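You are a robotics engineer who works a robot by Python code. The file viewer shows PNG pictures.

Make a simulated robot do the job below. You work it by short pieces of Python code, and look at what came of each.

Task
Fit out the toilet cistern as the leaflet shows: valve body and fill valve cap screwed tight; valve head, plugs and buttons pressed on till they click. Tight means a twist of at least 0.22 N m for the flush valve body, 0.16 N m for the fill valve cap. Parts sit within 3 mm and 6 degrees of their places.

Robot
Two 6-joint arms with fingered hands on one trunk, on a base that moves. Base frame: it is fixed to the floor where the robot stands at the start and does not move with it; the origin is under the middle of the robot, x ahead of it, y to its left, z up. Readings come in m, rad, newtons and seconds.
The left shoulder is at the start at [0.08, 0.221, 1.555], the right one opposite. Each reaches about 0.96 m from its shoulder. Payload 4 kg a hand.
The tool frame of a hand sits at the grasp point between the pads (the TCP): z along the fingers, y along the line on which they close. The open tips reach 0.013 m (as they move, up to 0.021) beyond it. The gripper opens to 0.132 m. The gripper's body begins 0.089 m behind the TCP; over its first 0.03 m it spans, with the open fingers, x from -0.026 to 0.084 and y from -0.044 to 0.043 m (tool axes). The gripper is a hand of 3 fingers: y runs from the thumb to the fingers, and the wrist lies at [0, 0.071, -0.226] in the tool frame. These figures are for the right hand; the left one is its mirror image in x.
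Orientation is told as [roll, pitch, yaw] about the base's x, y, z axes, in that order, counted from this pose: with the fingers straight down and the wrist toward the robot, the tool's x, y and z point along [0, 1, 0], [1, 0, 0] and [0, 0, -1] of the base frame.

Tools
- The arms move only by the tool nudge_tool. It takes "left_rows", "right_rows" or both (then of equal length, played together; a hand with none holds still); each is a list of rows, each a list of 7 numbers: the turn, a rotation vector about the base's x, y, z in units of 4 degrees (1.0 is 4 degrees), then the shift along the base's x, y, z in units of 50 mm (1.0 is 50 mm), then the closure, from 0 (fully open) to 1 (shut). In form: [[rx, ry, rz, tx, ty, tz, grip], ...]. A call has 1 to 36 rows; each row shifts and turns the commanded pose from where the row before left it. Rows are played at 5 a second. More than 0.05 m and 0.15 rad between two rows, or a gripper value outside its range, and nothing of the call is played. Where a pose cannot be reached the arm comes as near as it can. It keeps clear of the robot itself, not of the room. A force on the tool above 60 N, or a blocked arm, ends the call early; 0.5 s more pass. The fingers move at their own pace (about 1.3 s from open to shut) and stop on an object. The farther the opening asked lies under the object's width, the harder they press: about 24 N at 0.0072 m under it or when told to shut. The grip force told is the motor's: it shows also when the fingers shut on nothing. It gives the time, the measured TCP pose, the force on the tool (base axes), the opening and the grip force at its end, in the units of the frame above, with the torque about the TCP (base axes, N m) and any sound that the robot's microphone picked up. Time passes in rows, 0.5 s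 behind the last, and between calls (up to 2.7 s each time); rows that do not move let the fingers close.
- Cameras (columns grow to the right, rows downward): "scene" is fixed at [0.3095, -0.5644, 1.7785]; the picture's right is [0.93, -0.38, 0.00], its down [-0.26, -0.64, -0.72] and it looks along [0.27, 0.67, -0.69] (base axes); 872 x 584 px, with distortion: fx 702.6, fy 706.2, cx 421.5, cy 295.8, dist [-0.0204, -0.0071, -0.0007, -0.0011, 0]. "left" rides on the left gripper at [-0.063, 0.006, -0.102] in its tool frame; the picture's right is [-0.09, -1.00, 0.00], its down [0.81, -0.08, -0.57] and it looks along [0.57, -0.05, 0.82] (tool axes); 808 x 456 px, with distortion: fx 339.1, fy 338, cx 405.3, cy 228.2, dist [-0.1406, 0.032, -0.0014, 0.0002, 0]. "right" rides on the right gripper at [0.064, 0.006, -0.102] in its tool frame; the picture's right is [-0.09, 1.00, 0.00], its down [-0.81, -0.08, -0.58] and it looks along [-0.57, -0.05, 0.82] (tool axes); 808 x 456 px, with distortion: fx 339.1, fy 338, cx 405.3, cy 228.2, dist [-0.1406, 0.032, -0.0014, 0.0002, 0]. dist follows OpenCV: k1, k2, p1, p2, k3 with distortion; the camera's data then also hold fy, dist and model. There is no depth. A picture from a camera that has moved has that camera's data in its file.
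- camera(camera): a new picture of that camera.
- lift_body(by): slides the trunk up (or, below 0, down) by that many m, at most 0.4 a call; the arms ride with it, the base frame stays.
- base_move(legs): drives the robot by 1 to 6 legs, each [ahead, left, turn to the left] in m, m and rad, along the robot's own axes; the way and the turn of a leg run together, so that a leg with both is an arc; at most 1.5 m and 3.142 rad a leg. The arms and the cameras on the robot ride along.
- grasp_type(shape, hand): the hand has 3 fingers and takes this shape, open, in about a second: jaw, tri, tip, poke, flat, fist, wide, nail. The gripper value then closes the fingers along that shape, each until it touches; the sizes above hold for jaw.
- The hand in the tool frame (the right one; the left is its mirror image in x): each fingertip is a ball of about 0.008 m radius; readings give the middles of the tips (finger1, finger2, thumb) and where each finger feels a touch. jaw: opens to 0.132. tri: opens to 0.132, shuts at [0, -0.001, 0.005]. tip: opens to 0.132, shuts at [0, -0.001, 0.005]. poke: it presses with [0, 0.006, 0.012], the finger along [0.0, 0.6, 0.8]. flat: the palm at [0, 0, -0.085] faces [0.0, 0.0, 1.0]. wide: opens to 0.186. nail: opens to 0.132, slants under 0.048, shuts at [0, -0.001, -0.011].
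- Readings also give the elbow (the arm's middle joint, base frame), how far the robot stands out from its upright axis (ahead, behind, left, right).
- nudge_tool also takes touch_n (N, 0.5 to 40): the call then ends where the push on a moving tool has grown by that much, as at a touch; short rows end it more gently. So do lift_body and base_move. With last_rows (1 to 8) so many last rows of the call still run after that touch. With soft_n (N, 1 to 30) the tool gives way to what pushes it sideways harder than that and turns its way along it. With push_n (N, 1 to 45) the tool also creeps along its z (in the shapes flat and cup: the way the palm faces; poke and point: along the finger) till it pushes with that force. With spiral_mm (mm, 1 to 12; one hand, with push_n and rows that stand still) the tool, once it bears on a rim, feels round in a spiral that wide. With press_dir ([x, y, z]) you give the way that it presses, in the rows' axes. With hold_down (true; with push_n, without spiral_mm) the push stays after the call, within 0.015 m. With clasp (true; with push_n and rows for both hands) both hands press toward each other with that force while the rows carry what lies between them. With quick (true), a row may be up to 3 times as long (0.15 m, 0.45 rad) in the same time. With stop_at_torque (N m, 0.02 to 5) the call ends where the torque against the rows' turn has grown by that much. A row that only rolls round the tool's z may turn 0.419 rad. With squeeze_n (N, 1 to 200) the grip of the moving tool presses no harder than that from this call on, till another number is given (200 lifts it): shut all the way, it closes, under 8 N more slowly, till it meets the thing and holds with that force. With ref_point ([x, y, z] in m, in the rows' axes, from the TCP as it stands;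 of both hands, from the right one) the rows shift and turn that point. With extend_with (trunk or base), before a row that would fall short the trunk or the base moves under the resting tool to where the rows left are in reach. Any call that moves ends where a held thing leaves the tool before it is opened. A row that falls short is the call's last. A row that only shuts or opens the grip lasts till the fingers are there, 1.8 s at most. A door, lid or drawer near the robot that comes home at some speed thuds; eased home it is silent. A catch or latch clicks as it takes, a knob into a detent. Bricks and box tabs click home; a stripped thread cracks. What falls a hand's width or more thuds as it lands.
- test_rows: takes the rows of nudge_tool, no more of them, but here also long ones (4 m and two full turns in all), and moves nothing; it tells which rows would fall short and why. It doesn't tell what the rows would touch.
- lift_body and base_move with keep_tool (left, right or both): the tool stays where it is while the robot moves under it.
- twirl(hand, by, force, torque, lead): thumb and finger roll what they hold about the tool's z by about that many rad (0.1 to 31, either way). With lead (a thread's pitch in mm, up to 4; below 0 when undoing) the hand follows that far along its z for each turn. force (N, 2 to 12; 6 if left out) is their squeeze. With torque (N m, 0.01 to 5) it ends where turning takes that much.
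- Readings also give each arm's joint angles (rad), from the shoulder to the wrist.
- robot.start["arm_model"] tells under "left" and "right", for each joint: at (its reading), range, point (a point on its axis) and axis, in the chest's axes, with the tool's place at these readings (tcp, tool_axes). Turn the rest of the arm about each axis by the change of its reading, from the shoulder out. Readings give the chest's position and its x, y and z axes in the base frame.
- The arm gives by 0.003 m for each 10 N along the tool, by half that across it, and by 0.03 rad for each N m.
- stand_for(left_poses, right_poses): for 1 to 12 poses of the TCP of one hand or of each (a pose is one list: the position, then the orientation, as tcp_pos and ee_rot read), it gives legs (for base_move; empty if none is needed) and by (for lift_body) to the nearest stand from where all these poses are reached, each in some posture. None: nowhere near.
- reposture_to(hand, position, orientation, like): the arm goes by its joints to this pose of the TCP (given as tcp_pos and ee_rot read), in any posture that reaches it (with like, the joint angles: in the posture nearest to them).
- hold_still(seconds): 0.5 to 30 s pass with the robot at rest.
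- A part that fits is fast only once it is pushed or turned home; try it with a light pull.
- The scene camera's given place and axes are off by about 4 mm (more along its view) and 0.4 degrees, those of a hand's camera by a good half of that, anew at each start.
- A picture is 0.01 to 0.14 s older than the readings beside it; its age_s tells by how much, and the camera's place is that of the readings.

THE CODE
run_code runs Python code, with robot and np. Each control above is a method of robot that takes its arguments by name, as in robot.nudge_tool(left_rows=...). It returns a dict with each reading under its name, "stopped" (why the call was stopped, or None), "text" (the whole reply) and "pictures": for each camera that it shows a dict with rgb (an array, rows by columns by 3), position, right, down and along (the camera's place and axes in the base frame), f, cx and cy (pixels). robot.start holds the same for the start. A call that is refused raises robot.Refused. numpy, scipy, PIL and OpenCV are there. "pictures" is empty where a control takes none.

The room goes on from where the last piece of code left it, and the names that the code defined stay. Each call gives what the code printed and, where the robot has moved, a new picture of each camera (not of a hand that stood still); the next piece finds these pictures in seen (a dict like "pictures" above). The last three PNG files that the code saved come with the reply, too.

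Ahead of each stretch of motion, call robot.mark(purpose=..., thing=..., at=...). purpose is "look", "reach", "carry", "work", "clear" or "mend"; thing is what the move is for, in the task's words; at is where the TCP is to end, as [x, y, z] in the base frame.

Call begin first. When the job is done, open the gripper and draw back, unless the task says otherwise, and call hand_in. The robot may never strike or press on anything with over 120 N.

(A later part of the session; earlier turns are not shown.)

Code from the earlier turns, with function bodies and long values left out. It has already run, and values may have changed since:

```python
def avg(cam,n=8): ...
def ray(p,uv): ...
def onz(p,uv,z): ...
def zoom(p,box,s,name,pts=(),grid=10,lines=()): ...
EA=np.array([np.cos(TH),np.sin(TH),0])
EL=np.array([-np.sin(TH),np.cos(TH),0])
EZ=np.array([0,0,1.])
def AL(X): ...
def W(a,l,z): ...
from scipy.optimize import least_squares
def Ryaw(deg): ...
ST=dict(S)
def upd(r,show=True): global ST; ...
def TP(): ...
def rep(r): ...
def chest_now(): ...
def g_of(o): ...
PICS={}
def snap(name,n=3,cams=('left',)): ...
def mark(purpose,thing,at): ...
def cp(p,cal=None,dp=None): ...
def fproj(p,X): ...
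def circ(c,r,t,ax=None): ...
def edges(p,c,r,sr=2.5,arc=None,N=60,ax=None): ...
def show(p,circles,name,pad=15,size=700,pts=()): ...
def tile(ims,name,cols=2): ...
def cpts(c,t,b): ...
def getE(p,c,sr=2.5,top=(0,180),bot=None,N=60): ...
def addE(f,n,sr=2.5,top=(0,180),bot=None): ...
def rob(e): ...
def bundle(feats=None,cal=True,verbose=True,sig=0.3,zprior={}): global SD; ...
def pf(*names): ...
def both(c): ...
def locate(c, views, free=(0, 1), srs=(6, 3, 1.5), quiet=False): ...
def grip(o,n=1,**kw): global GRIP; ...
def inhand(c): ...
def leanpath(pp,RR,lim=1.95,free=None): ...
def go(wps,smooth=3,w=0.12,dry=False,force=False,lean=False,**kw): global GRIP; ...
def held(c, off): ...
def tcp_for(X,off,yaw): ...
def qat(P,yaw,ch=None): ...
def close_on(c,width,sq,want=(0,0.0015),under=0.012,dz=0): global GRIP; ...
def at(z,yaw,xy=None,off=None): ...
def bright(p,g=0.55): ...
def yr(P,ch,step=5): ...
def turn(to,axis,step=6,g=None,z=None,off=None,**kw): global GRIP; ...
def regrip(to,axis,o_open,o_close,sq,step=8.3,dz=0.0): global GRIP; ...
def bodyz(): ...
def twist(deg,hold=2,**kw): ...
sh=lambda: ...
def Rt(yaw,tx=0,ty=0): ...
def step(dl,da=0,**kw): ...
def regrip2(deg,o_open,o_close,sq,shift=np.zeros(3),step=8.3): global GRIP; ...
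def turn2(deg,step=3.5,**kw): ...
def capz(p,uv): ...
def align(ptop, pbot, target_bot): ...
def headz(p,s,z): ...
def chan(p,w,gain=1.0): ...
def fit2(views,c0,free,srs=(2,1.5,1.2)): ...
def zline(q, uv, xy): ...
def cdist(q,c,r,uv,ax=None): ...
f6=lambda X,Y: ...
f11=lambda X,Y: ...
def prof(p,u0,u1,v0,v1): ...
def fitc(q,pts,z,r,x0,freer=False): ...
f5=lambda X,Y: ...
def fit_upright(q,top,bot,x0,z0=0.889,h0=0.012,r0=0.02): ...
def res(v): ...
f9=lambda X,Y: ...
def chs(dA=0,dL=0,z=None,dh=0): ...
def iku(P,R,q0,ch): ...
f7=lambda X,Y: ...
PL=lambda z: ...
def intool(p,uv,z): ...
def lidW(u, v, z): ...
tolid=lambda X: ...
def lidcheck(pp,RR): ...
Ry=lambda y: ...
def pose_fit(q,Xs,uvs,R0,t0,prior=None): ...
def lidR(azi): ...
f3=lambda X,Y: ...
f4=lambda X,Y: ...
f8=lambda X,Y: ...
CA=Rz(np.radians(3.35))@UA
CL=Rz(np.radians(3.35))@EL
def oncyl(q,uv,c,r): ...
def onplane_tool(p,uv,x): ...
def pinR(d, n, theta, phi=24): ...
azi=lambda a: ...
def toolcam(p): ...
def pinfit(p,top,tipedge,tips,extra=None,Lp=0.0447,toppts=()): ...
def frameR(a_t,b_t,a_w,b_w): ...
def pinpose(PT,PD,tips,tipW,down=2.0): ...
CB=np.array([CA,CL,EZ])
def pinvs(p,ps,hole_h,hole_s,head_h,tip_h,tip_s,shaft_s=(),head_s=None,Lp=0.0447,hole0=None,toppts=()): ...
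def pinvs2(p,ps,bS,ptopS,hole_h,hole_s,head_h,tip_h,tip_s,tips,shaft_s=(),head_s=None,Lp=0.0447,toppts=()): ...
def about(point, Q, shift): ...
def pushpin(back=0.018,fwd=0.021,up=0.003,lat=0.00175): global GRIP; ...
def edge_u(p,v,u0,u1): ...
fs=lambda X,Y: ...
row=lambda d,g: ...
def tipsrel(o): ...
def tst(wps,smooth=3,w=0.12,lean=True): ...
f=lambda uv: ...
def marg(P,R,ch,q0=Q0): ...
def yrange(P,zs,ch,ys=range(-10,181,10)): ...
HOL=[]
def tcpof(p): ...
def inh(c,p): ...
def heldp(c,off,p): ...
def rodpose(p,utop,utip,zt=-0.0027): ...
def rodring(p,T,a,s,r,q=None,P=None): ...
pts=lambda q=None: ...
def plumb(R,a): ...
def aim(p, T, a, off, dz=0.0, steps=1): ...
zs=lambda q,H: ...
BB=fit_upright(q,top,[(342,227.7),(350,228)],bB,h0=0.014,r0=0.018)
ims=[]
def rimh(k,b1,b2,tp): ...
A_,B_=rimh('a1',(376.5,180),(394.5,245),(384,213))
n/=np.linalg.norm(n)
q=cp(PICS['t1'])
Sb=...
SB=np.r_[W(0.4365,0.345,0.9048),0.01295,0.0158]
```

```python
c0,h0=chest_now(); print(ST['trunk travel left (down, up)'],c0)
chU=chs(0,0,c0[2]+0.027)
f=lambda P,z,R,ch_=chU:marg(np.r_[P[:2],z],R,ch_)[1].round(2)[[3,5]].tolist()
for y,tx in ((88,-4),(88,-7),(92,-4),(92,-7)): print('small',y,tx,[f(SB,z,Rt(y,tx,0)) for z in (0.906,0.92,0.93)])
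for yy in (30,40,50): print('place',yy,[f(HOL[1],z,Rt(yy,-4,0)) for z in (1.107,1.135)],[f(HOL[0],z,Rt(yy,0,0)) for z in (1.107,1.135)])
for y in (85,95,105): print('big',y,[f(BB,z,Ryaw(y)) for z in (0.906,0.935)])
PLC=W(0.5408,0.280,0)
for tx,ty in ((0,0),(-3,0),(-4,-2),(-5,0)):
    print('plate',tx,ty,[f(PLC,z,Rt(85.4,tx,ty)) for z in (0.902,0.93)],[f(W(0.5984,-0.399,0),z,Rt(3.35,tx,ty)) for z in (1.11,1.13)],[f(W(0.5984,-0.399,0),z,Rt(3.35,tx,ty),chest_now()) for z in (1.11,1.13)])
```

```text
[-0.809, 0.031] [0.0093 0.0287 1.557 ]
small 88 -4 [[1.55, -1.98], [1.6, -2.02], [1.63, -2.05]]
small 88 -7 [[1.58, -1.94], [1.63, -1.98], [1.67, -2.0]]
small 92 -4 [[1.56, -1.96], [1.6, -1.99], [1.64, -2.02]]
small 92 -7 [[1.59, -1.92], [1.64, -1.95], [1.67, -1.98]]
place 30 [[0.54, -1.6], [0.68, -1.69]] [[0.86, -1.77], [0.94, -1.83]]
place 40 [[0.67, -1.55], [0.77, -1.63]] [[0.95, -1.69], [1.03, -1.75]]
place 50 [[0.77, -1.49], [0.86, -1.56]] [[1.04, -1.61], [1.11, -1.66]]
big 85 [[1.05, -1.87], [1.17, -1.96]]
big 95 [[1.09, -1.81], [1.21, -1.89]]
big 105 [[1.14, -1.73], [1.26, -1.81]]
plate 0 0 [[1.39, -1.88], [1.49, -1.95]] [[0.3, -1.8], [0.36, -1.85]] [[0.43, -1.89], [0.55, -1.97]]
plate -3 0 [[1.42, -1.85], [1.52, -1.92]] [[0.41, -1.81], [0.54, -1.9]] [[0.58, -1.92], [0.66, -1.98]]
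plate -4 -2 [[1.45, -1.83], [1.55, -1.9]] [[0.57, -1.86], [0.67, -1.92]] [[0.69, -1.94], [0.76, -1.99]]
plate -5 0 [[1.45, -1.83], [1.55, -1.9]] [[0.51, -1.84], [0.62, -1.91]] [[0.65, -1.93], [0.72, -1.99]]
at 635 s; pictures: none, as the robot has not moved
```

```python
YP=89; RPk=Rt(YP,-4,0)
OFB=np.array([0,0.0018,0.0016])
hov=np.r_[SB[:2],SB[2]+0.022]-Rt(YP,-8,0)@OFB
mark('reach','small button',hov)
upd(robot.lift_body(by=0.027))
wps=[(W(0.56,-0.08,1.13),66,None,0.045),(W(0.51,0.22,1.03),Rt(85,-4,0),g_of(0.036),0.045),(hov+[0,0,0.025]+0.01*EA-0.015*EL,Rt(YP,-9,0),g_of(0.036),0.035),(hov,Rt(YP,-8,0),g_of(0.036),0.02)]
t=tst(wps)
if 'every row' in t:
    go(wps,lean=True)
    snap('o1',3,cams=('left','scene'))
    p=PICS['o1']
    c=locate(SB,[(p,dict(top=(0,180)))],free=(0,1),srs=(8,4,2,1.2)); print(inh(c,p))
    show(p,both(c),'a.png',pad=40,size=900)
```

```text
t 636.2 stop None | AL [ 0.5928 -0.3726  1.1556] rp -1.0 -3.0 yaw 42.2 F [-0.1, 0.2, 0.1] M [-0.03, 0.01, 0.03] open 0.0112 gf 0.1 q [-0.06  0.7   0.    1.17  0.66 -1.79  1.75] chz 1.5829
lean [0, 0, 0, 0, 0, 0, 2, 4, 6, 6, 8, 8, 10, 10, 12, 12, 12, 10, 8, 6, 4, 4, 0]
rows 22 bad [] qmin [-0.06 -0.29  0.    1.16  0.36 -1.98  0.72] qmax [ 1.67  0.7   0.    2.18  0.77 -1.79  1.91] elbow zmin 1.207
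every row is in reach
left fingertips at the last pose, as now bent (base frame): [[0.287, 0.498, 0.925], [0.265, 0.489, 0.926], [0.286, 0.466, 0.923]]
lean [0, 0, 0, 0, 0, 0, 2, 4, 6, 6, 8, 8, 10, 10, 12, 12, 12, 10, 8, 6, 4, 4, 0]
rows 22 bad [] qmin [-0.06 -0.29  0.    1.16  0.36 -1.98  0.72] qmax [ 1.67  0.7   0.    2.18  0.77 -1.79  1.91] elbow zmin 1.207
t 641.8 stop None | AL [0.4379 0.3428 0.9303] rp 0.2 -8.3 yaw 88.9 F [0.5, 0.1, 0.0] M [0.01, 0.03, 0.02] open 0.035 gf 0.1 q [ 1.66 -0.13  0.    1.69  0.37 -1.98  0.74] chz 1.5831
   > left joints allow a turn about the tool's z of: [0.0, -2.094]
loc [0.4357 0.3448 0.9048] d 25.9 h 15.8 n 37 med 0.37
[ 0.0011 -0.0013  0.0256]
at 642 s; pictures: scene, right, left, a.png
```

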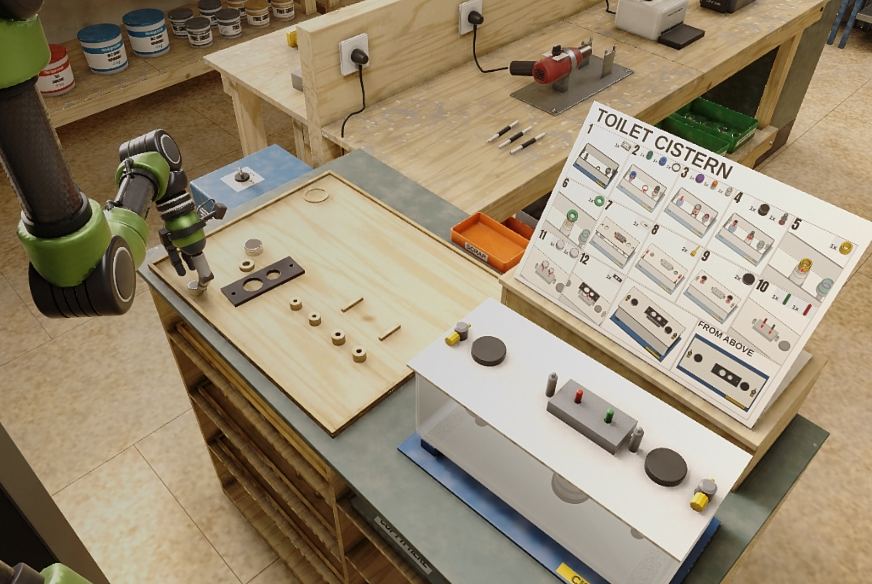

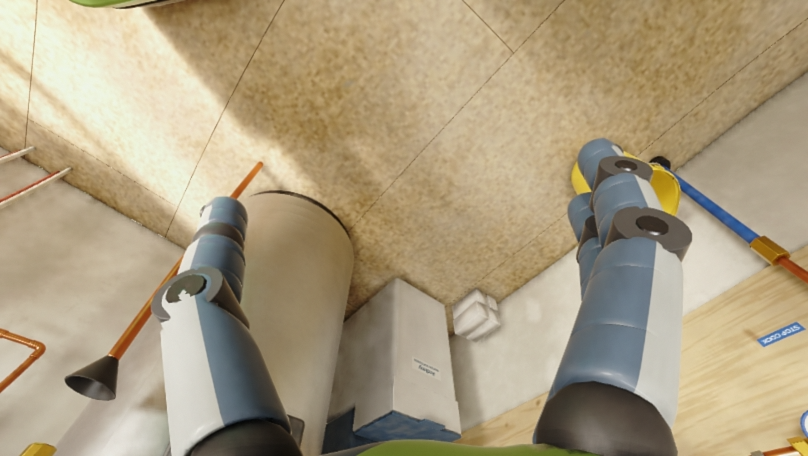

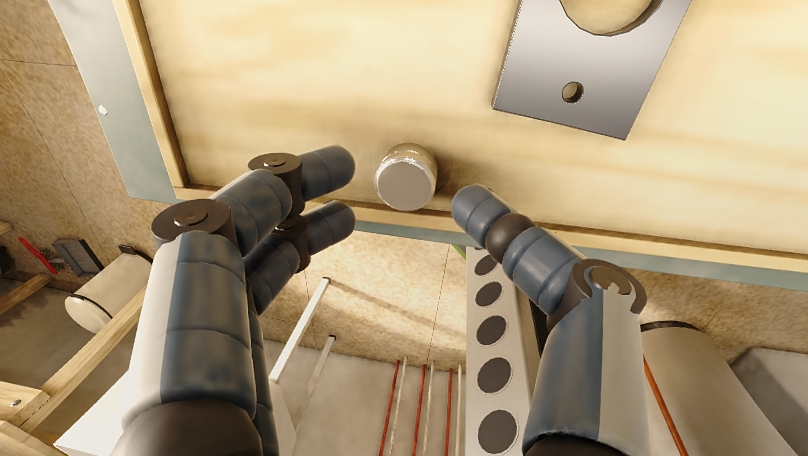

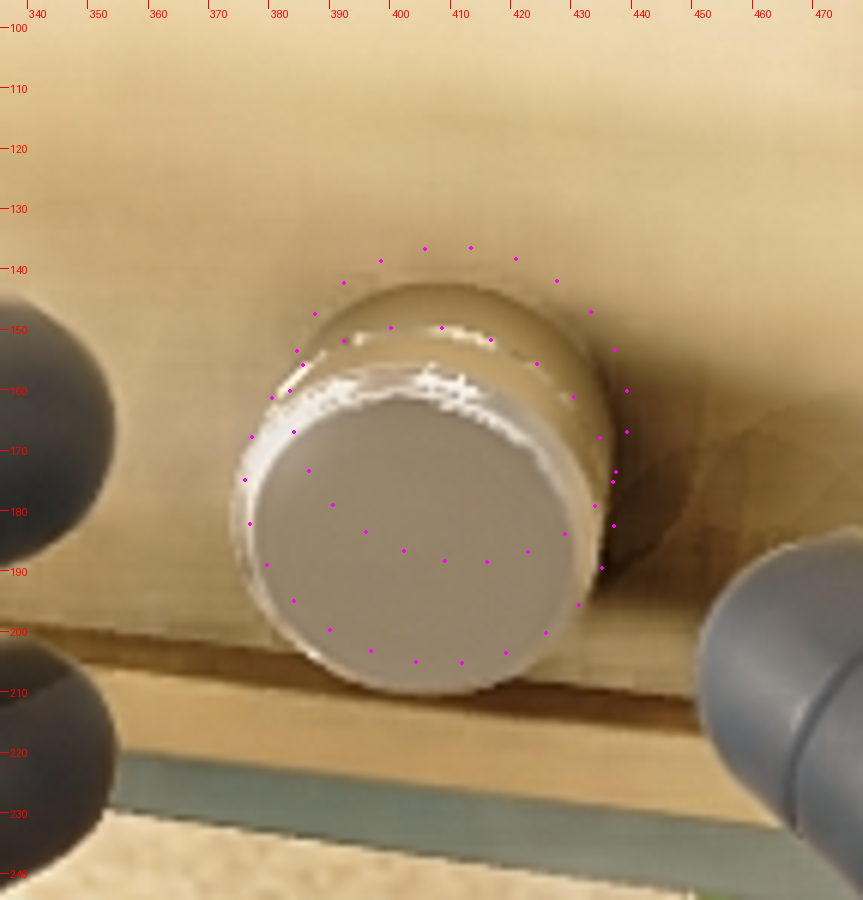

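```python
q=cp(p)
top=[(373.7,181),(379.5,199),(392,207.8),(405,210.3),(420,207.5),(431.5,196),(435,183),(428,166),(405,155.5),(383,163)]
bot=[(390,148.5),(398,144),(410,142.2),(422,144.8),(432,153),(437,166)]
c=fit_upright(q,top,bot,SB[:3],h0=0.015,r0=0.013)
cf,e=fitc(q,[(377.5,184),(383,199),(394,206.5),(404,208),(418,205),(428,195),(430,185),(423,169.5),(403,161.5),(386,167)],c[2]+0.001,0.0115,c,True); print(AL(cf[:3]),cf[3],e)
A_=onz(q,np.array([336,198.5]),0.889); B_=onz(q,np.array([450,211.]),0.889); print(AL(A_)-AL(c[:3]),AL(B_)-AL(c[:3]))
print(inh(c,p),ST['left_fingertips'])
```

```text
fit [0.4329 0.3456 0.905 ] d 26.1 h 16.0 rms 0.50
[0.4328 0.3457 0.906 ] 0.01112835217495377 0.42216522211206925
[-0.0212  0.036  -0.016 ] [-0.0198 -0.0217 -0.016 ]
[ 0.0038 -0.0006  0.0256] [[-0.0124, 0.0257, 0.0058], [0.0117, 0.026, 0.0062], [-0.0007, -0.0272, 0.004]]
at 642 s; pictures: none, as the robot has not moved
```

```python
SB=np.r_[c[:2],0.905,0.01305,0.016]
tgt=np.r_[SB[:2],0.9015]-RPk@np.array([0.0006,0.0013,0.0043]); tgt=tgt+(TP()-tcpof(p))
mark('reach','small button',tgt)
r=go([(tgt+[0,0,0.011],Rt(YP,-5.5,0),None,0.007),(tgt,RPk,None,0.004)],smooth=1,touch_n=3)
snap('o2',3)
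p=PICS['o2']
print(inh(np.r_[SB[:2],0.9015],p),ST['left_fingertips'])
show(p,both(SB),'a.png',pad=45,size=900)
```

```text
rows 5 bad [] qmin [ 1.65 -0.13  0.    1.56  0.36 -1.98  0.7 ] qmax [ 1.7  -0.09  0.    1.69  0.39 -1.97  0.76] elbow zmin 1.207
t 643.5 stop None | AL [0.4342 0.3435 0.9045] rp -0.2 -4.0 yaw 88.9 F [-0.1, 0.3, 0.2] M [-0.01, -0.02, 0.03] open 0.0351 gf 0.0 q [ 1.71 -0.09  0.    1.56  0.39 -1.98  0.69] chz 1.5831
   > left_touch: [-, -, [0.0018, -0.0287, 0.0138]]
   > left joints allow a turn about the tool's z of: [0.0, -2.269]
[0.0016 0.0011 0.0042] [[-0.0124, 0.0257, 0.0058], [0.0117, 0.026, 0.0062], [-0.0007, -0.0272, 0.004]]
at 643 s; pictures: scene, left, a.png
```

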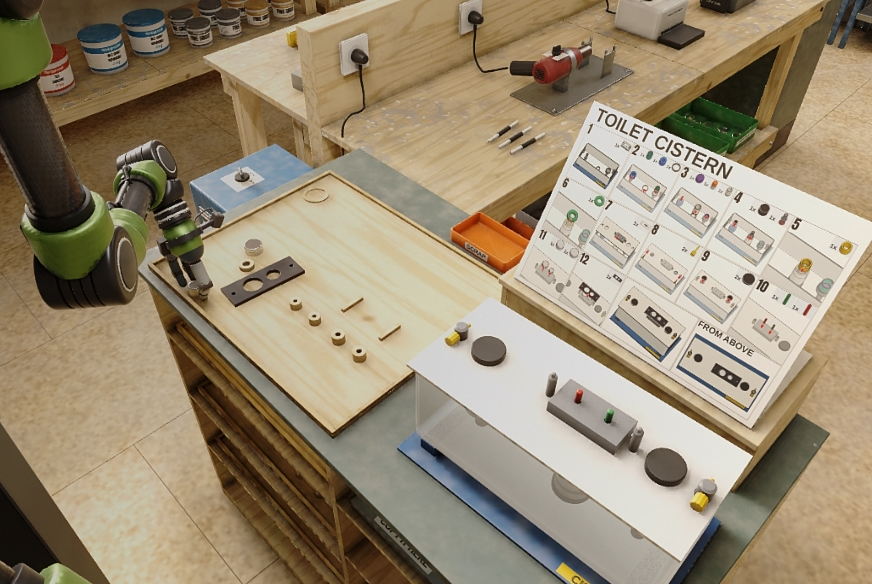

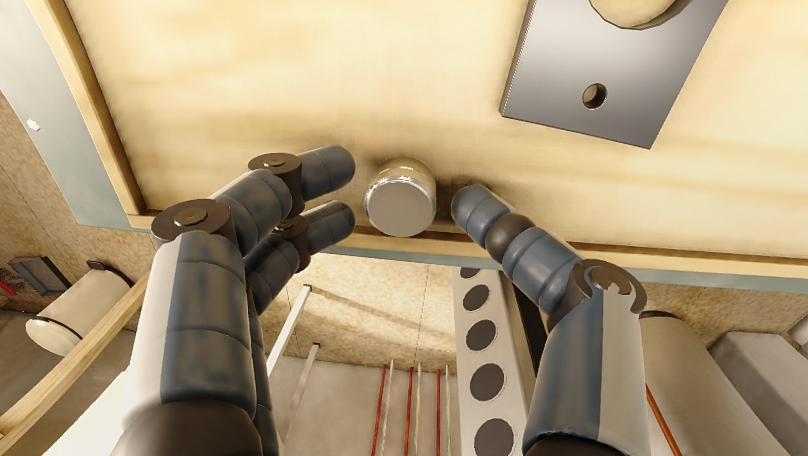

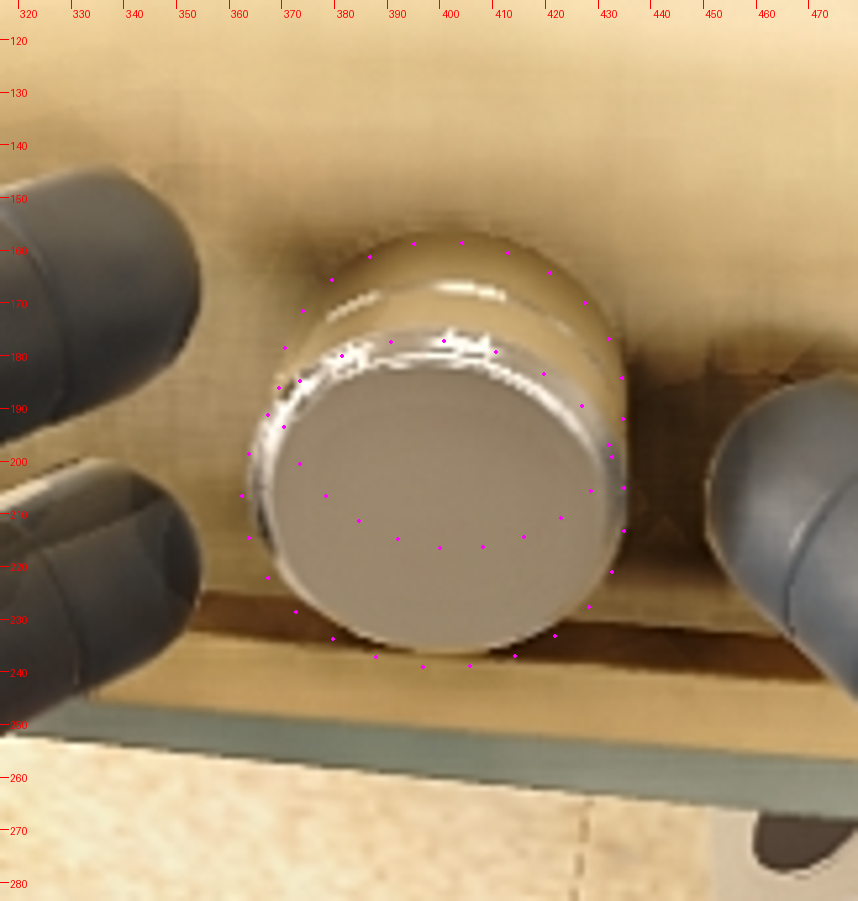

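```python
GRIP=g_of(0.008)
r=upd(robot.nudge_tool(left_rows=[row([0,0,0.0008],g_of(0.03)),row([0,0,0],GRIP)],squeeze_n=14)); print(ST['left_fingertips'])
snap('o3',3)
p=PICS['o3']
show(p,both(SB),'a.png',pad=45,size=900)
```

```text
t 644.9 stop None | AL [0.4341 0.3435 0.9043] rp -0.1 -4.0 yaw 88.9 F [0.2, 0.2, -0.3] M [0.01, 0.0, -0.03] open 0.0238 gf 14.2 q [ 1.7  -0.09  0.    1.56  0.39 -1.98  0.69] chz 1.5831
   > left_touch: [[-0.0082, 0.0126, 0.0038], [0.0074, 0.0129, 0.0041], [0.0004, -0.0096, 0.0026]]
   > left joints allow a turn about the tool's z of: [0.0, -2.269]
[[-0.0125, 0.0187, 0.0039], [0.0116, 0.0176, 0.0047], [0.0003, -0.0162, 0.0019]]
at 645 s; pictures: scene, left, a.png
```

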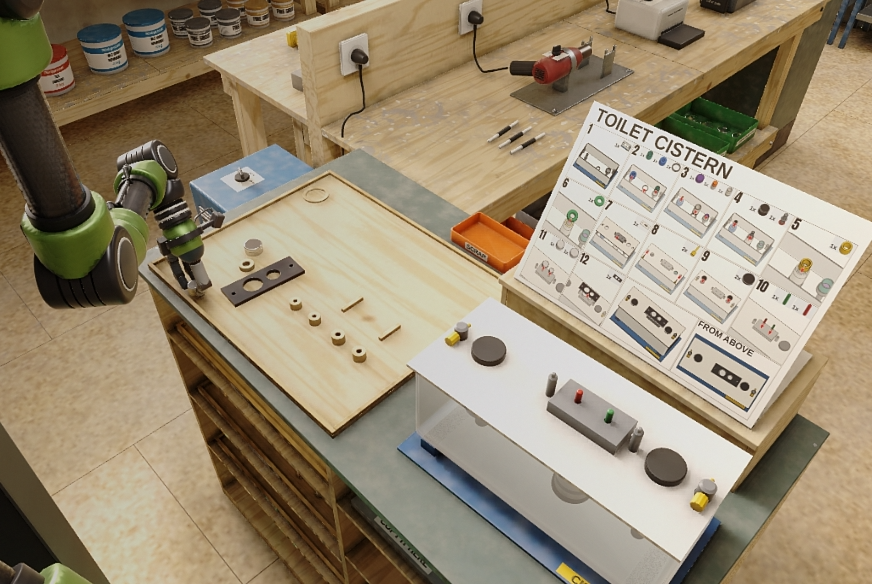

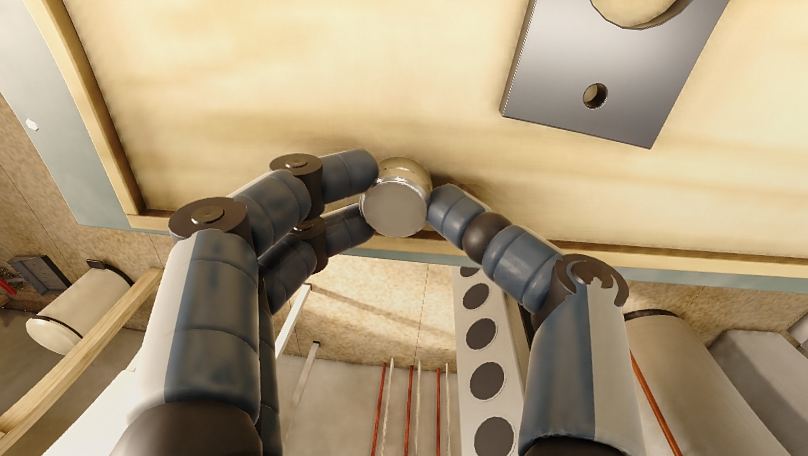

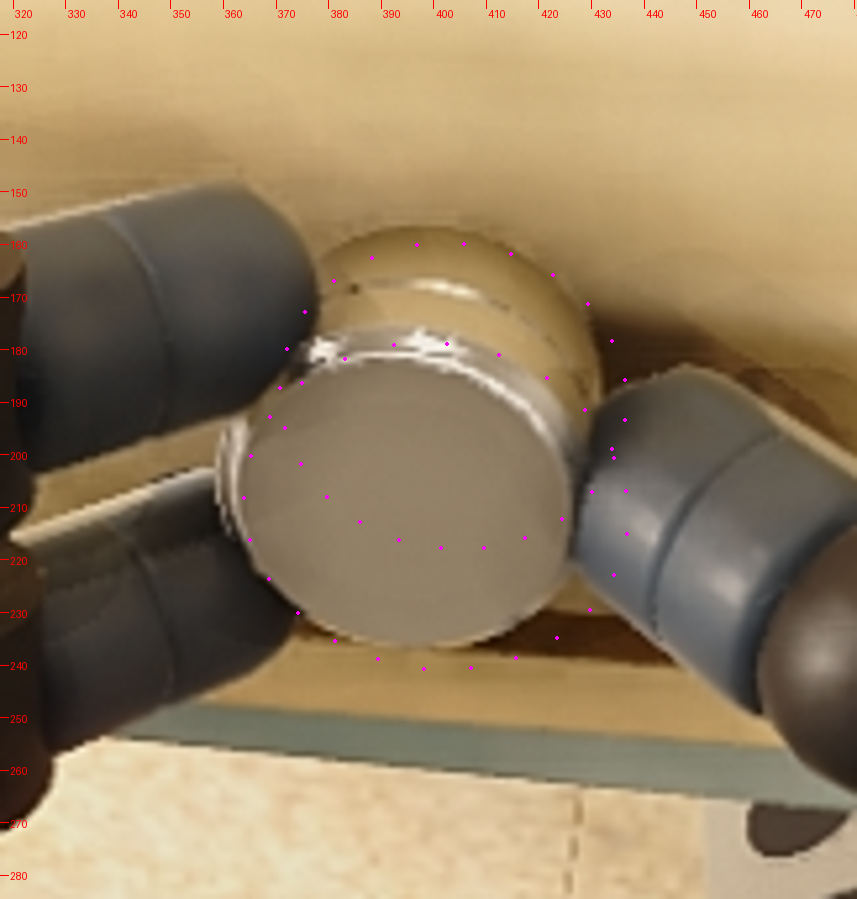

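```python
q=cp(p)
top=[(358.3,204),(360.5,214),(380,233.5),(396,236.7),(410,234.2),(421,227),(420,186),(395,175.6),(380,177)]
bot=[(380,162.5),(388,158),(398,156.3),(411,158.3),(422,165),(429,175)]
cb_=fit_upright(q,top,bot,SB[:3],h0=0.016,r0=0.013,z0=0.8895)
OFB=inh(cb_,p); AXT=p['R'].T@EZ; print(OFB,AXT)
# rods' tops from picture l6 and the scene
q6=cp(PICS['l6']); s=avg('scene',3); s['cam']='scene'; qS=cp(s)
RT=[]
for H,uh,ub,us in ((HOL[0],(407.3,163.3),(409.2,146.3),None),(HOL[1],(491.5,85.5),(483.0,77.0),None)):
    Bx=onz(q6,np.array(ub),1.084); z=zline(q6,np.array(uh),Bx); X=onz(q6,np.array(uh),1.1032); print('z if plumb',round(z,4),'top-base',(CB@(X-Bx)*1e3).round(1)); RT.append(X)
print('red-green',(CB@(RT[0]-RT[1])*1e3).round(1))
YQ=36; RQ=plumb(Ryaw(YQ),-AXT)
hov=np.r_[HOL[1][:2],1.132]-RQ@OFB; print(AL(hov))
P=TP()
wps=[(P+[0,0,0.02]+0.004*EA,Rt(89,-8,0),None,0.012),(W(0.515,0.22,1.03),Rt(83,-6,0),None,0.04),(W(0.555,-0.08,1.135),Rt(60,-4,0),None,0.045),(W(0.56,-0.36,1.14),RQ,None,0.045),(hov+[0,0,0.003]-0.02*CA,RQ,None,0.025),(hov,RQ,None,0.015)]
t=tst(wps)
if 'every row' in t:
    mark('carry','small button',hov); go(wps,lean=True)
    snap('o4',3,cams=('left','scene'))
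    p=PICS['o4']; s=PICS['o4_scene']
    def bring(p,q,off,ax,r,h):
        c=tcpof(p)+p['R']@off; w=p['R']@ax; e1=np.cross(w,EL); e1/=np.linalg.norm(e1); e2=np.cross(w,e1); t=np.linspace(0,2*np.pi,24,endpoint=False)
        ring=np.outer(np.cos(t),e1)+np.outer(np.sin(t),e2); return list(fproj(q,np.vstack([c+r*ring,c-h*w+r*ring])))
    rp=lambda q:list(fproj(q,np.vstack([circ(np.r_[H[:2],z],r_,np.linspace(0,6.28,12)) for H in HOL for z,r_ in ((1.084,0.00445),(1.1032,0.0023))])))
    u=fproj(cp(s),HOL[1][None,:3])[0]
    tile([zoom(p,(320,110,470,280),5,None,pts=bring(p,cp(p),OFB,AXT,0.01305,0.016)+rp(cp(p))),zoom(s,(u[0]-40,u[1]-45,u[0]+30,u[1]+15),12,None,pts=bring(p,cp(s),OFB,AXT,0.01305,0.016)+rp(cp(s)))],'a.png')
```

```text
fit [0.4348 0.3476 0.9058] d 25.2 h 16.3 rms 0.60
[-0.      0.003  -0.0007] [-0.001   0.0689 -0.9976]
z if plumb 1.1038 top-base [-0.2  0.2 19.2]
z if plumb 1.1033 top-base [-0.  -0.3 19.2]
red-green [ 0.1 43.9  0. ]
[ 0.5971 -0.4226  1.1311]
lean [0, 2, 2, 3, 6, 8, 10, 10, 12, 12, 10, 10, 10, 10, 10, 10, 8, 6, 3, 1, 0, 0, 0, 0, 0, 0, 0]
rows 26 bad [] qmin [-0.13 -0.29  0.    0.7   0.38 -1.97  0.69] qmax [ 1.7   0.91  0.    2.2   0.7  -1.63  1.81] elbow zmin 1.207
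every row is in reach
left fingertips at the last pose, as now bent (base frame): [[0.731, -0.164, 1.13], [0.71, -0.151, 1.129], [0.702, -0.186, 1.129]]
lean [0, 2, 2, 3, 6, 8, 10, 10, 12, 12, 10, 10, 10, 10, 10, 10, 8, 6, 3, 1, 0, 0, 0, 0, 0, 0, 0]
rows 26 bad [] qmin [-0.13 -0.29  0.    0.7   0.38 -1.97  0.69] qmax [ 1.7   0.91  0.    2.2   0.7  -1.63  1.81] elbow zmin 1.207
t 651.3 stop None | AL [ 0.5967 -0.422   1.1324] rp -0.3 -3.9 yaw 36.2 F [0.3, -0.7, 0.3] M [-0.05, 0.04, -0.03] open 0.0223 gf 14.2 q [-0.11  0.88  0.    0.78  0.63 -1.66  1.58] chz 1.5846
   > left_touch: [[-0.008, 0.0125, 0.0033], [0.0073, 0.0135, 0.0037], [-0.0001, -0.0109, 0.0033]]
   > left joints allow a turn about the tool's z of: [0.349, -1.396]
at 651 s; pictures: scene, left, a.png
```

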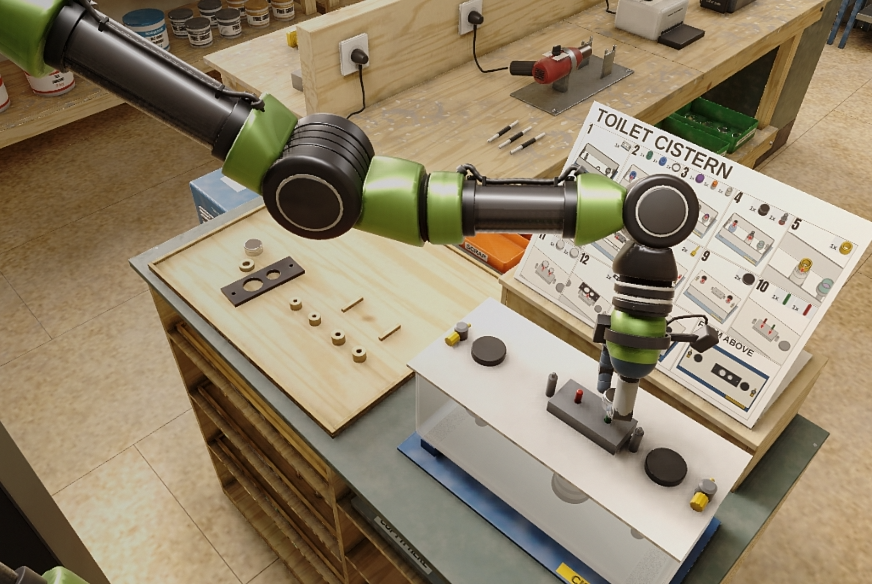

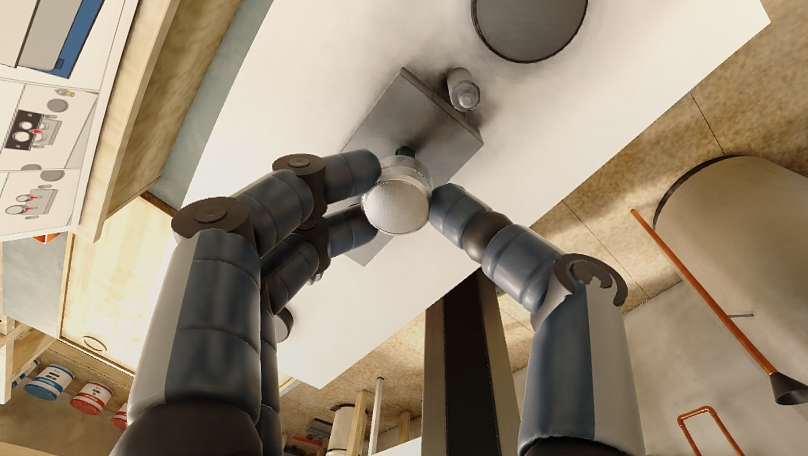

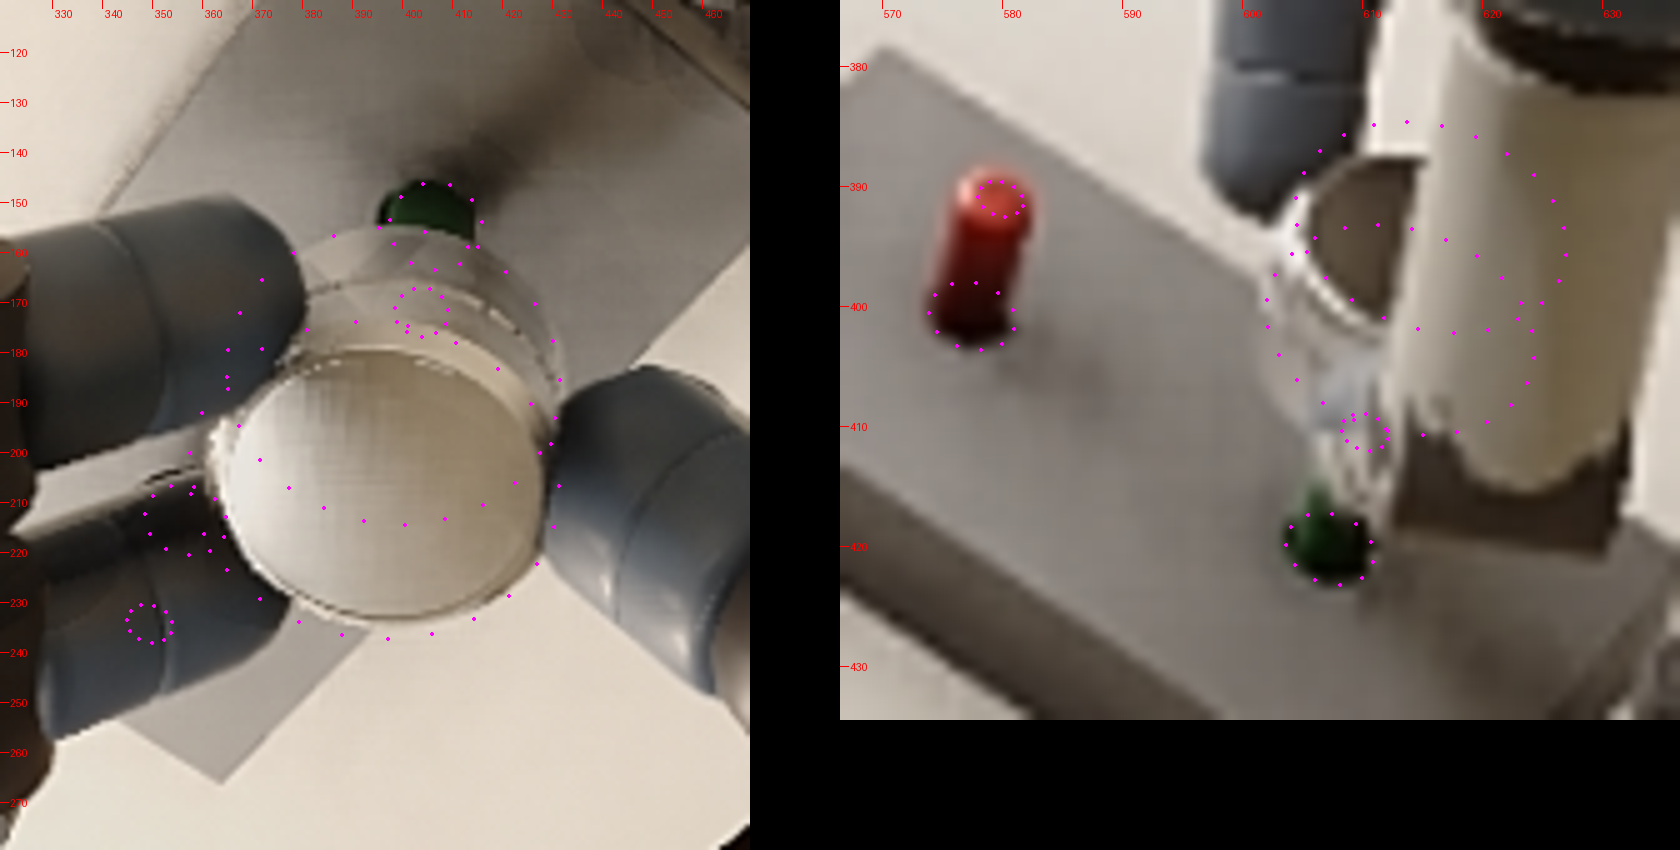

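```python
zoom(p,(350,140,445,245),10,'a.png',grid=5)
zoom(PICS['o2'],(350,140,445,245),10,'b.png',grid=5)
```

```text
at 651 s; pictures: a.png, b.png
```

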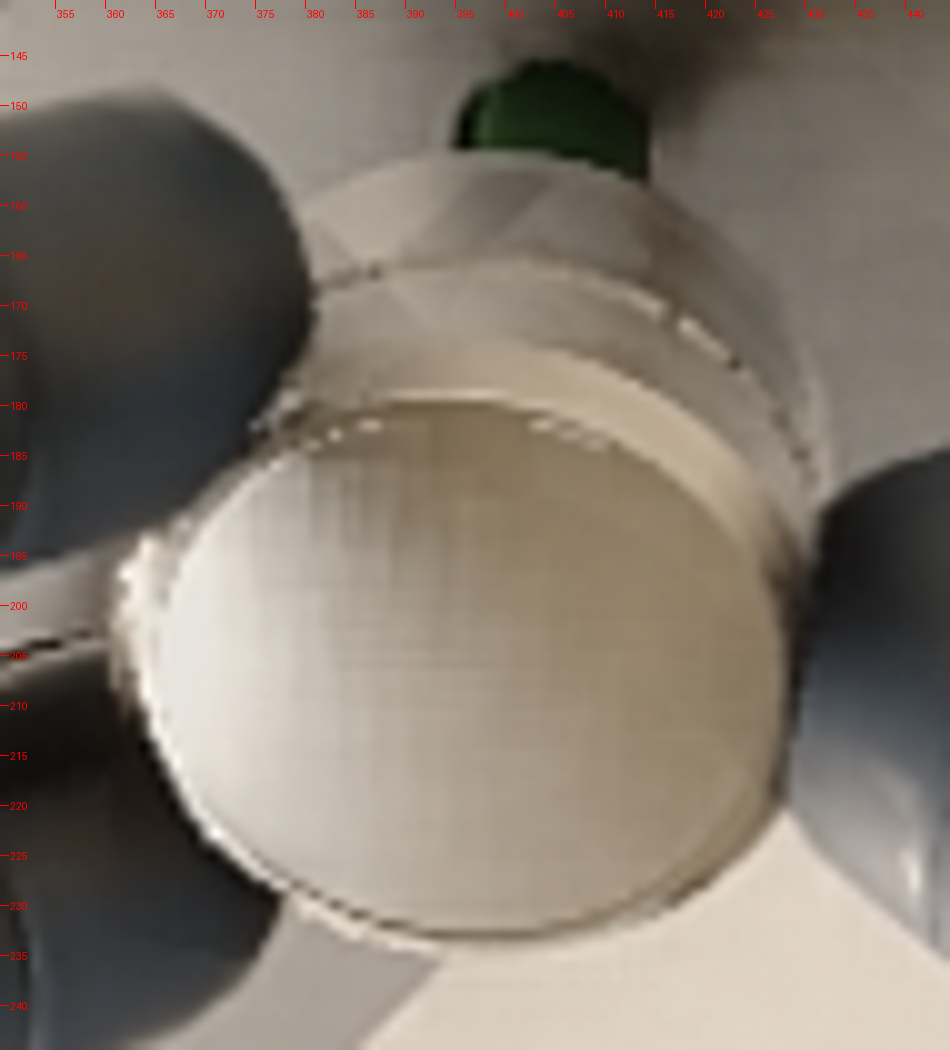

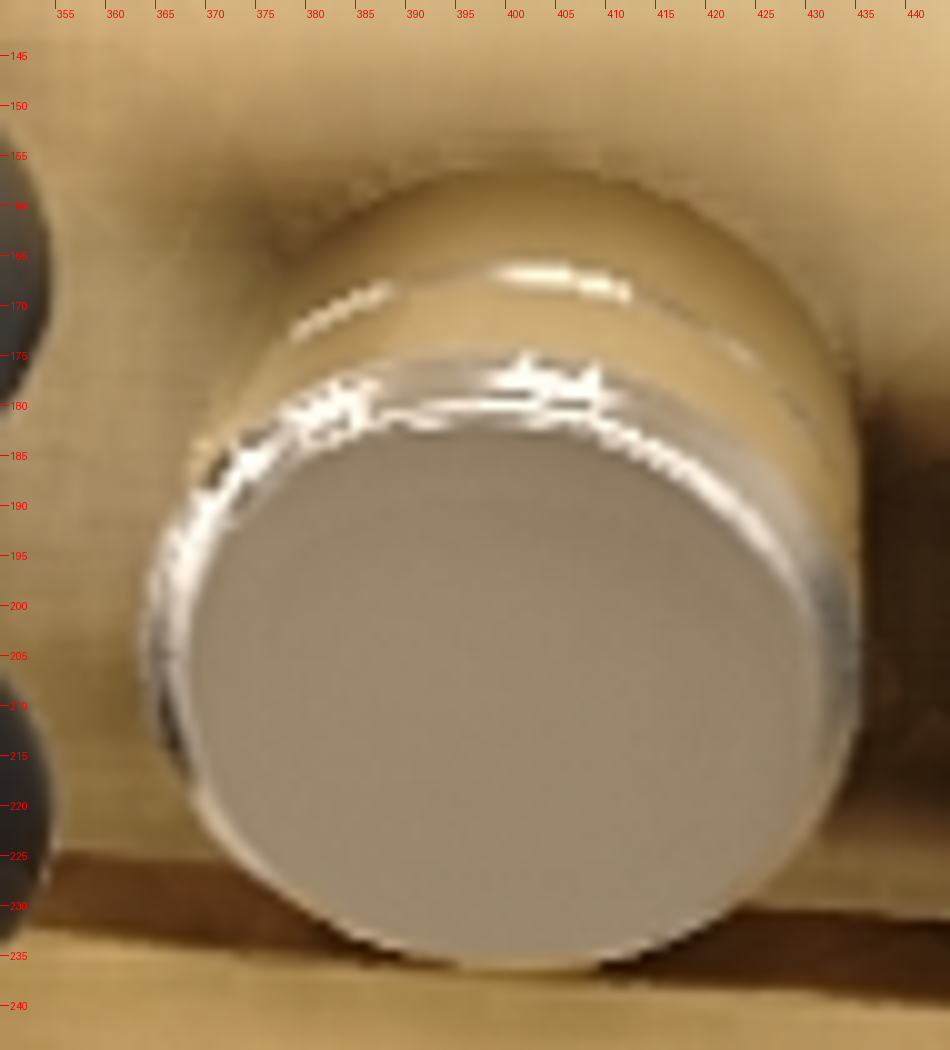

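```python
def fitbtn(q,sho,mid,bot,x0,geo=None,z0=None,sd=0.03):
    # v: bottom centre xyz, tilt A, L; r, h, hm
    def res(v):
        r,h,hm=geo if geo is not None else v[5:8]; ax=EZ+v[3]*CA+v[4]*CL; ax/=np.linalg.norm(ax); b=v[:3]
        o=[cdist(q,b+h*ax,r,sho,ax),cdist(q,b,r,bot,ax),[v[3]/sd*0.4,v[4]/sd*0.4]]
        if len(mid): o.append(cdist(q,b+hm*ax,r,mid,ax))
        if z0 is not None: o.append([(v[2]-z0)/1e-4])
        if geo is not None: o.append(v[5:8]*10)
        return np.concatenate(o)
    s_=least_squares(res,[*x0,0,0,0.013,0.016,0.009],x_scale=[1e-3]*3+[.02]*2+[1e-3]*3); v=s_.x
    cov=np.sqrt(np.diag(np.linalg.pinv(s_.jac.T@s_.jac)))*np.std(s_.fun)
    print('bottom',AL(v[:3]),'tilt',np.degrees(v[3:5]).round(1),'geo',(v[5:]*1e3).round(2),'rms %.2f'%np.std(s_.fun),'sd',(cov[:3]*1e3).round(2),np.degrees(cov[3:5]).round(1)); return v
v2=fitbtn(cp(PICS['o2']),[(363.3,205),(365,213),(370,223),(380,231.3),(390,235),(402,236.5),(412,235),(422,230.8),(431,222),(435.4,208),(397,174.3),(410,176.5),(420,181.5)],
  [(379,173),(388,168.3),(403,166.5),(412,168.8),(423,174.5)],[(380,164),(390,158.5),(402,156),(412,157.5),(422,162.5),(431,172),(435.5,184)],np.r_[SB[:2],0.889],z0=0.889,sd=0.001)
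q=cp(p)
v4=fitbtn(q,[(360.3,204),(363,212),(370,223.5),(380,231),(390,234.3),(400,234.8),(410,233),(420,228.5),(427.5,221),(397,173.3),(410,176),(420,182)],
  [(381,168.5),(388,166.3),(402,165.5),(411,168),(418,171.5),(423,176),(430,185)],[(380,160),(388,156),(398,154.5),(408,155.7),(415,158.5),(424,165.5),(430.5,175),(432.3,184)],np.r_[HOL[1][:2],1.115],geo=v2[5:8])
hh,e=fitc(q,[(394.7,154),(396,150),(400,146.5),(405,145.5),(410,147.3),(413.5,151),(414.5,155)],1.084,0.00445,HOL[1]); print(AL(hh[:3]),e)
print('button-hole',(CB@(v4[:3]-hh[:3])*1e3).round(1), 'in hand',inh(v4[:3],p),inh(v2[:3],PICS['o2']))
```

```text
bottom [0.434  0.3454 0.889 ] tilt [0. 0.] geo [12.88 16.02  9.48] rms 0.22 sd [0.07 0.03 0.02] [0. 0.]
bottom [ 0.6004 -0.4207  1.1161] tilt [-0.6  0.3] geo [0. 0. 0.] rms 0.19 sd [0.07 0.05 0.12] [0.3 0.2]
[ 0.6005 -0.4205  1.084 ] 0.27925378871485806
button-hole [-0.1 -0.2 32.1] in hand [0.0004 0.0012 0.0173] [0.0006 0.0001 0.0167]
at 651 s; pictures: none, as the robot has not moved
```

```python
OFBb=inh(v4[:3],p)
mark('work','small button',TP()-[0,0,0.021])
rows=[row([0,0,-0.004],GRIP)]*2+[row([0,0,-0.002],GRIP)]+[row([0,0,-0.0015],GRIP)]*11
r=upd(robot.nudge_tool(left_rows=rows,touch_n=5))
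snap('o5',3,cams=('left','scene'))
p=PICS['o5']; s=PICS['o5_scene']
print('bottom z',(tcpof(p)+p['R']@OFBb)[2],(TP()+p['R']@OFBb)[2])
tile([zoom(p,(320,110,470,280),5,None),zoom(s,(u[0]-40,u[1]-45,u[0]+30,u[1]+15),12,None,pts=rp(cp(s)))],'a.png')
```

```text
t 654.8 stop stopped in row 14 (left hand): the force on the tool changed by as much as was asked; the commanded pose now lies on the row's line, as far along as the tool got | AL [ 0.5982 -0.4227  1.1103] rp -0.3 -3.9 yaw 36.2 F [0.7, -0.3, 2.6] M [0.03, -0.03, 0.0] open 0.0215 gf 14.3 q [-0.11  0.89  0.    0.69  0.63 -1.6   1.54] chz 1.5846
   > left_touch: [[-0.0087, 0.0129, 0.0044], [0.0072, 0.0125, 0.0035], [0.0, -0.0087, 0.0033]]
   > left joints allow a turn about the tool's z of: [0.175, -1.396]
   > heard: snap
   > stopped in row 14 (left hand): the force on the tool changed by as much as was asked; the commanded pose now lies on the row's line, as far along as the tool got
bottom z 1.0922986458248825 1.093083208802929
at 655 s; pictures: scene, left, a.png
```

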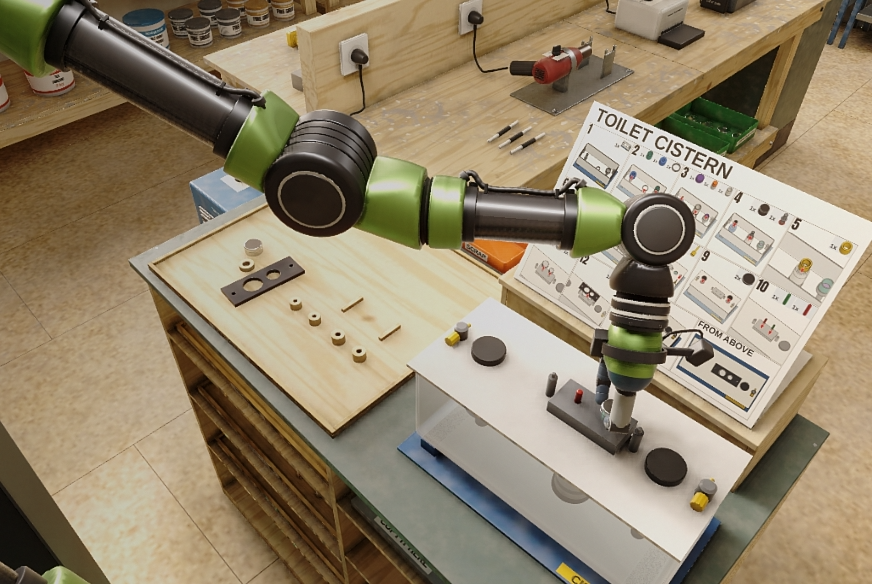

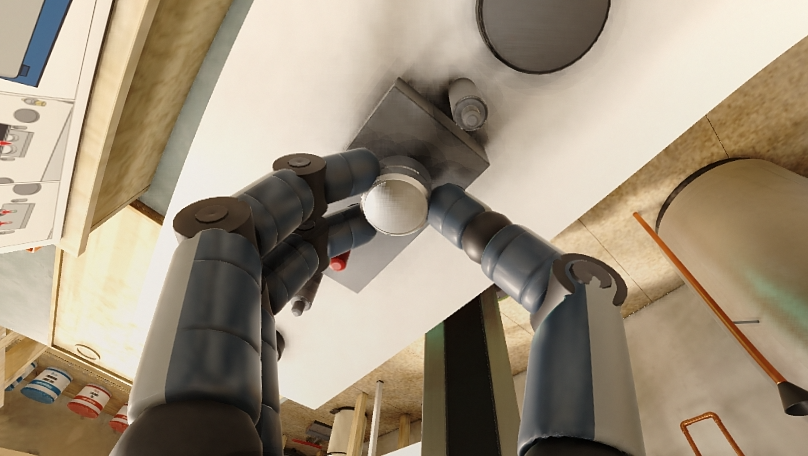

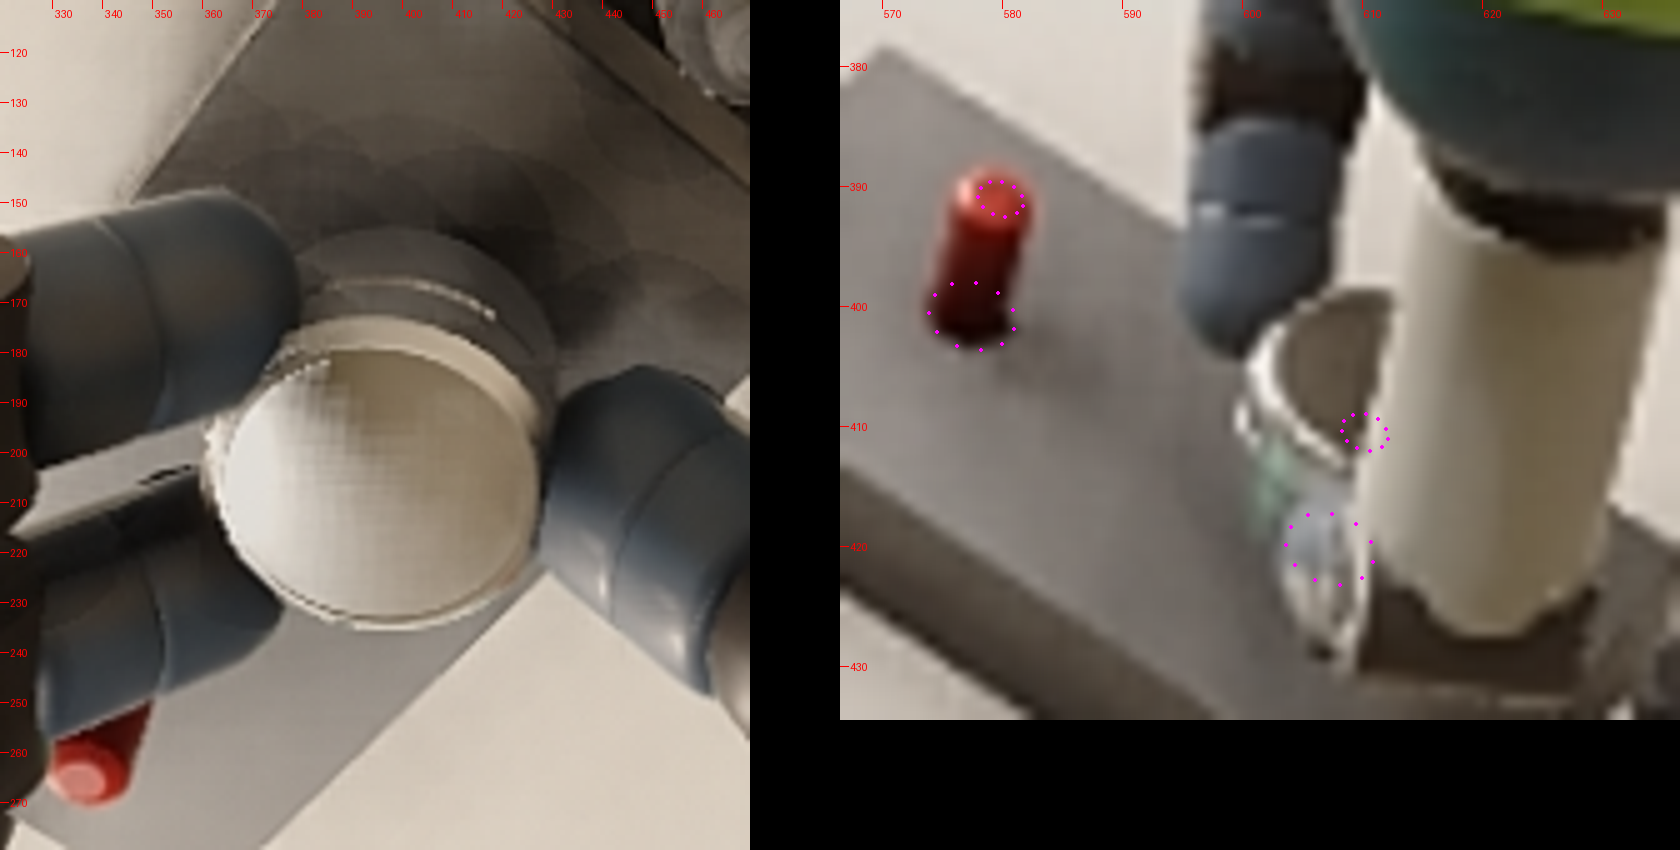

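```python
g=g_of(0.033); mark('clear','small button',TP()+[0,0,0.028])
upd(robot.nudge_tool(left_rows=[row([0,0,0],g),row([0,0,0.012],g),row([0,0,0.016],g)])); GRIP=g
snap('o6',3,cams=('left','scene'))
p=PICS['o6']; s=PICS['o6_scene']
SBs=np.r_[HOL[1][:2],1.109,0.0129,0.016]
tile([show(p,both(SBs),None,pad=25,size=700),zoom(s,(u[0]-40,u[1]-45,u[0]+30,u[1]+15),12,None,pts=list(fproj(cp(s),np.vstack([circ(c_[:3],0.0129,np.linspace(0,6.28,24)) for c_ in both(SBs)]))))],'a.png')
# surroundings of the big button
q=cp(PICS['j1']); print('holder',AL(onz(q,np.array([304,374.]),0.90)),'big',AL(onz(q,np.array([303.5,347.]),0.906)))
zoom(PICS['j1'],(255,300,450,440),6,'b.png')
```

```text
t 656.6 stop None | AL [ 0.5965 -0.4226  1.1375] rp -0.3 -3.9 yaw 36.2 F [-0.1, 0.4, 0.2] M [-0.01, 0.01, -0.01] open 0.0328 gf 0.1 q [-0.11  0.88  0.    0.8   0.64 -1.67  1.59] chz 1.5846
   > left joints allow a turn about the tool's z of: [0.349, -1.396]
holder [0.5501 0.343  0.9   ] big [0.5837 0.3739 0.906 ]
at 657 s; pictures: scene, left, a.png, b.png
```

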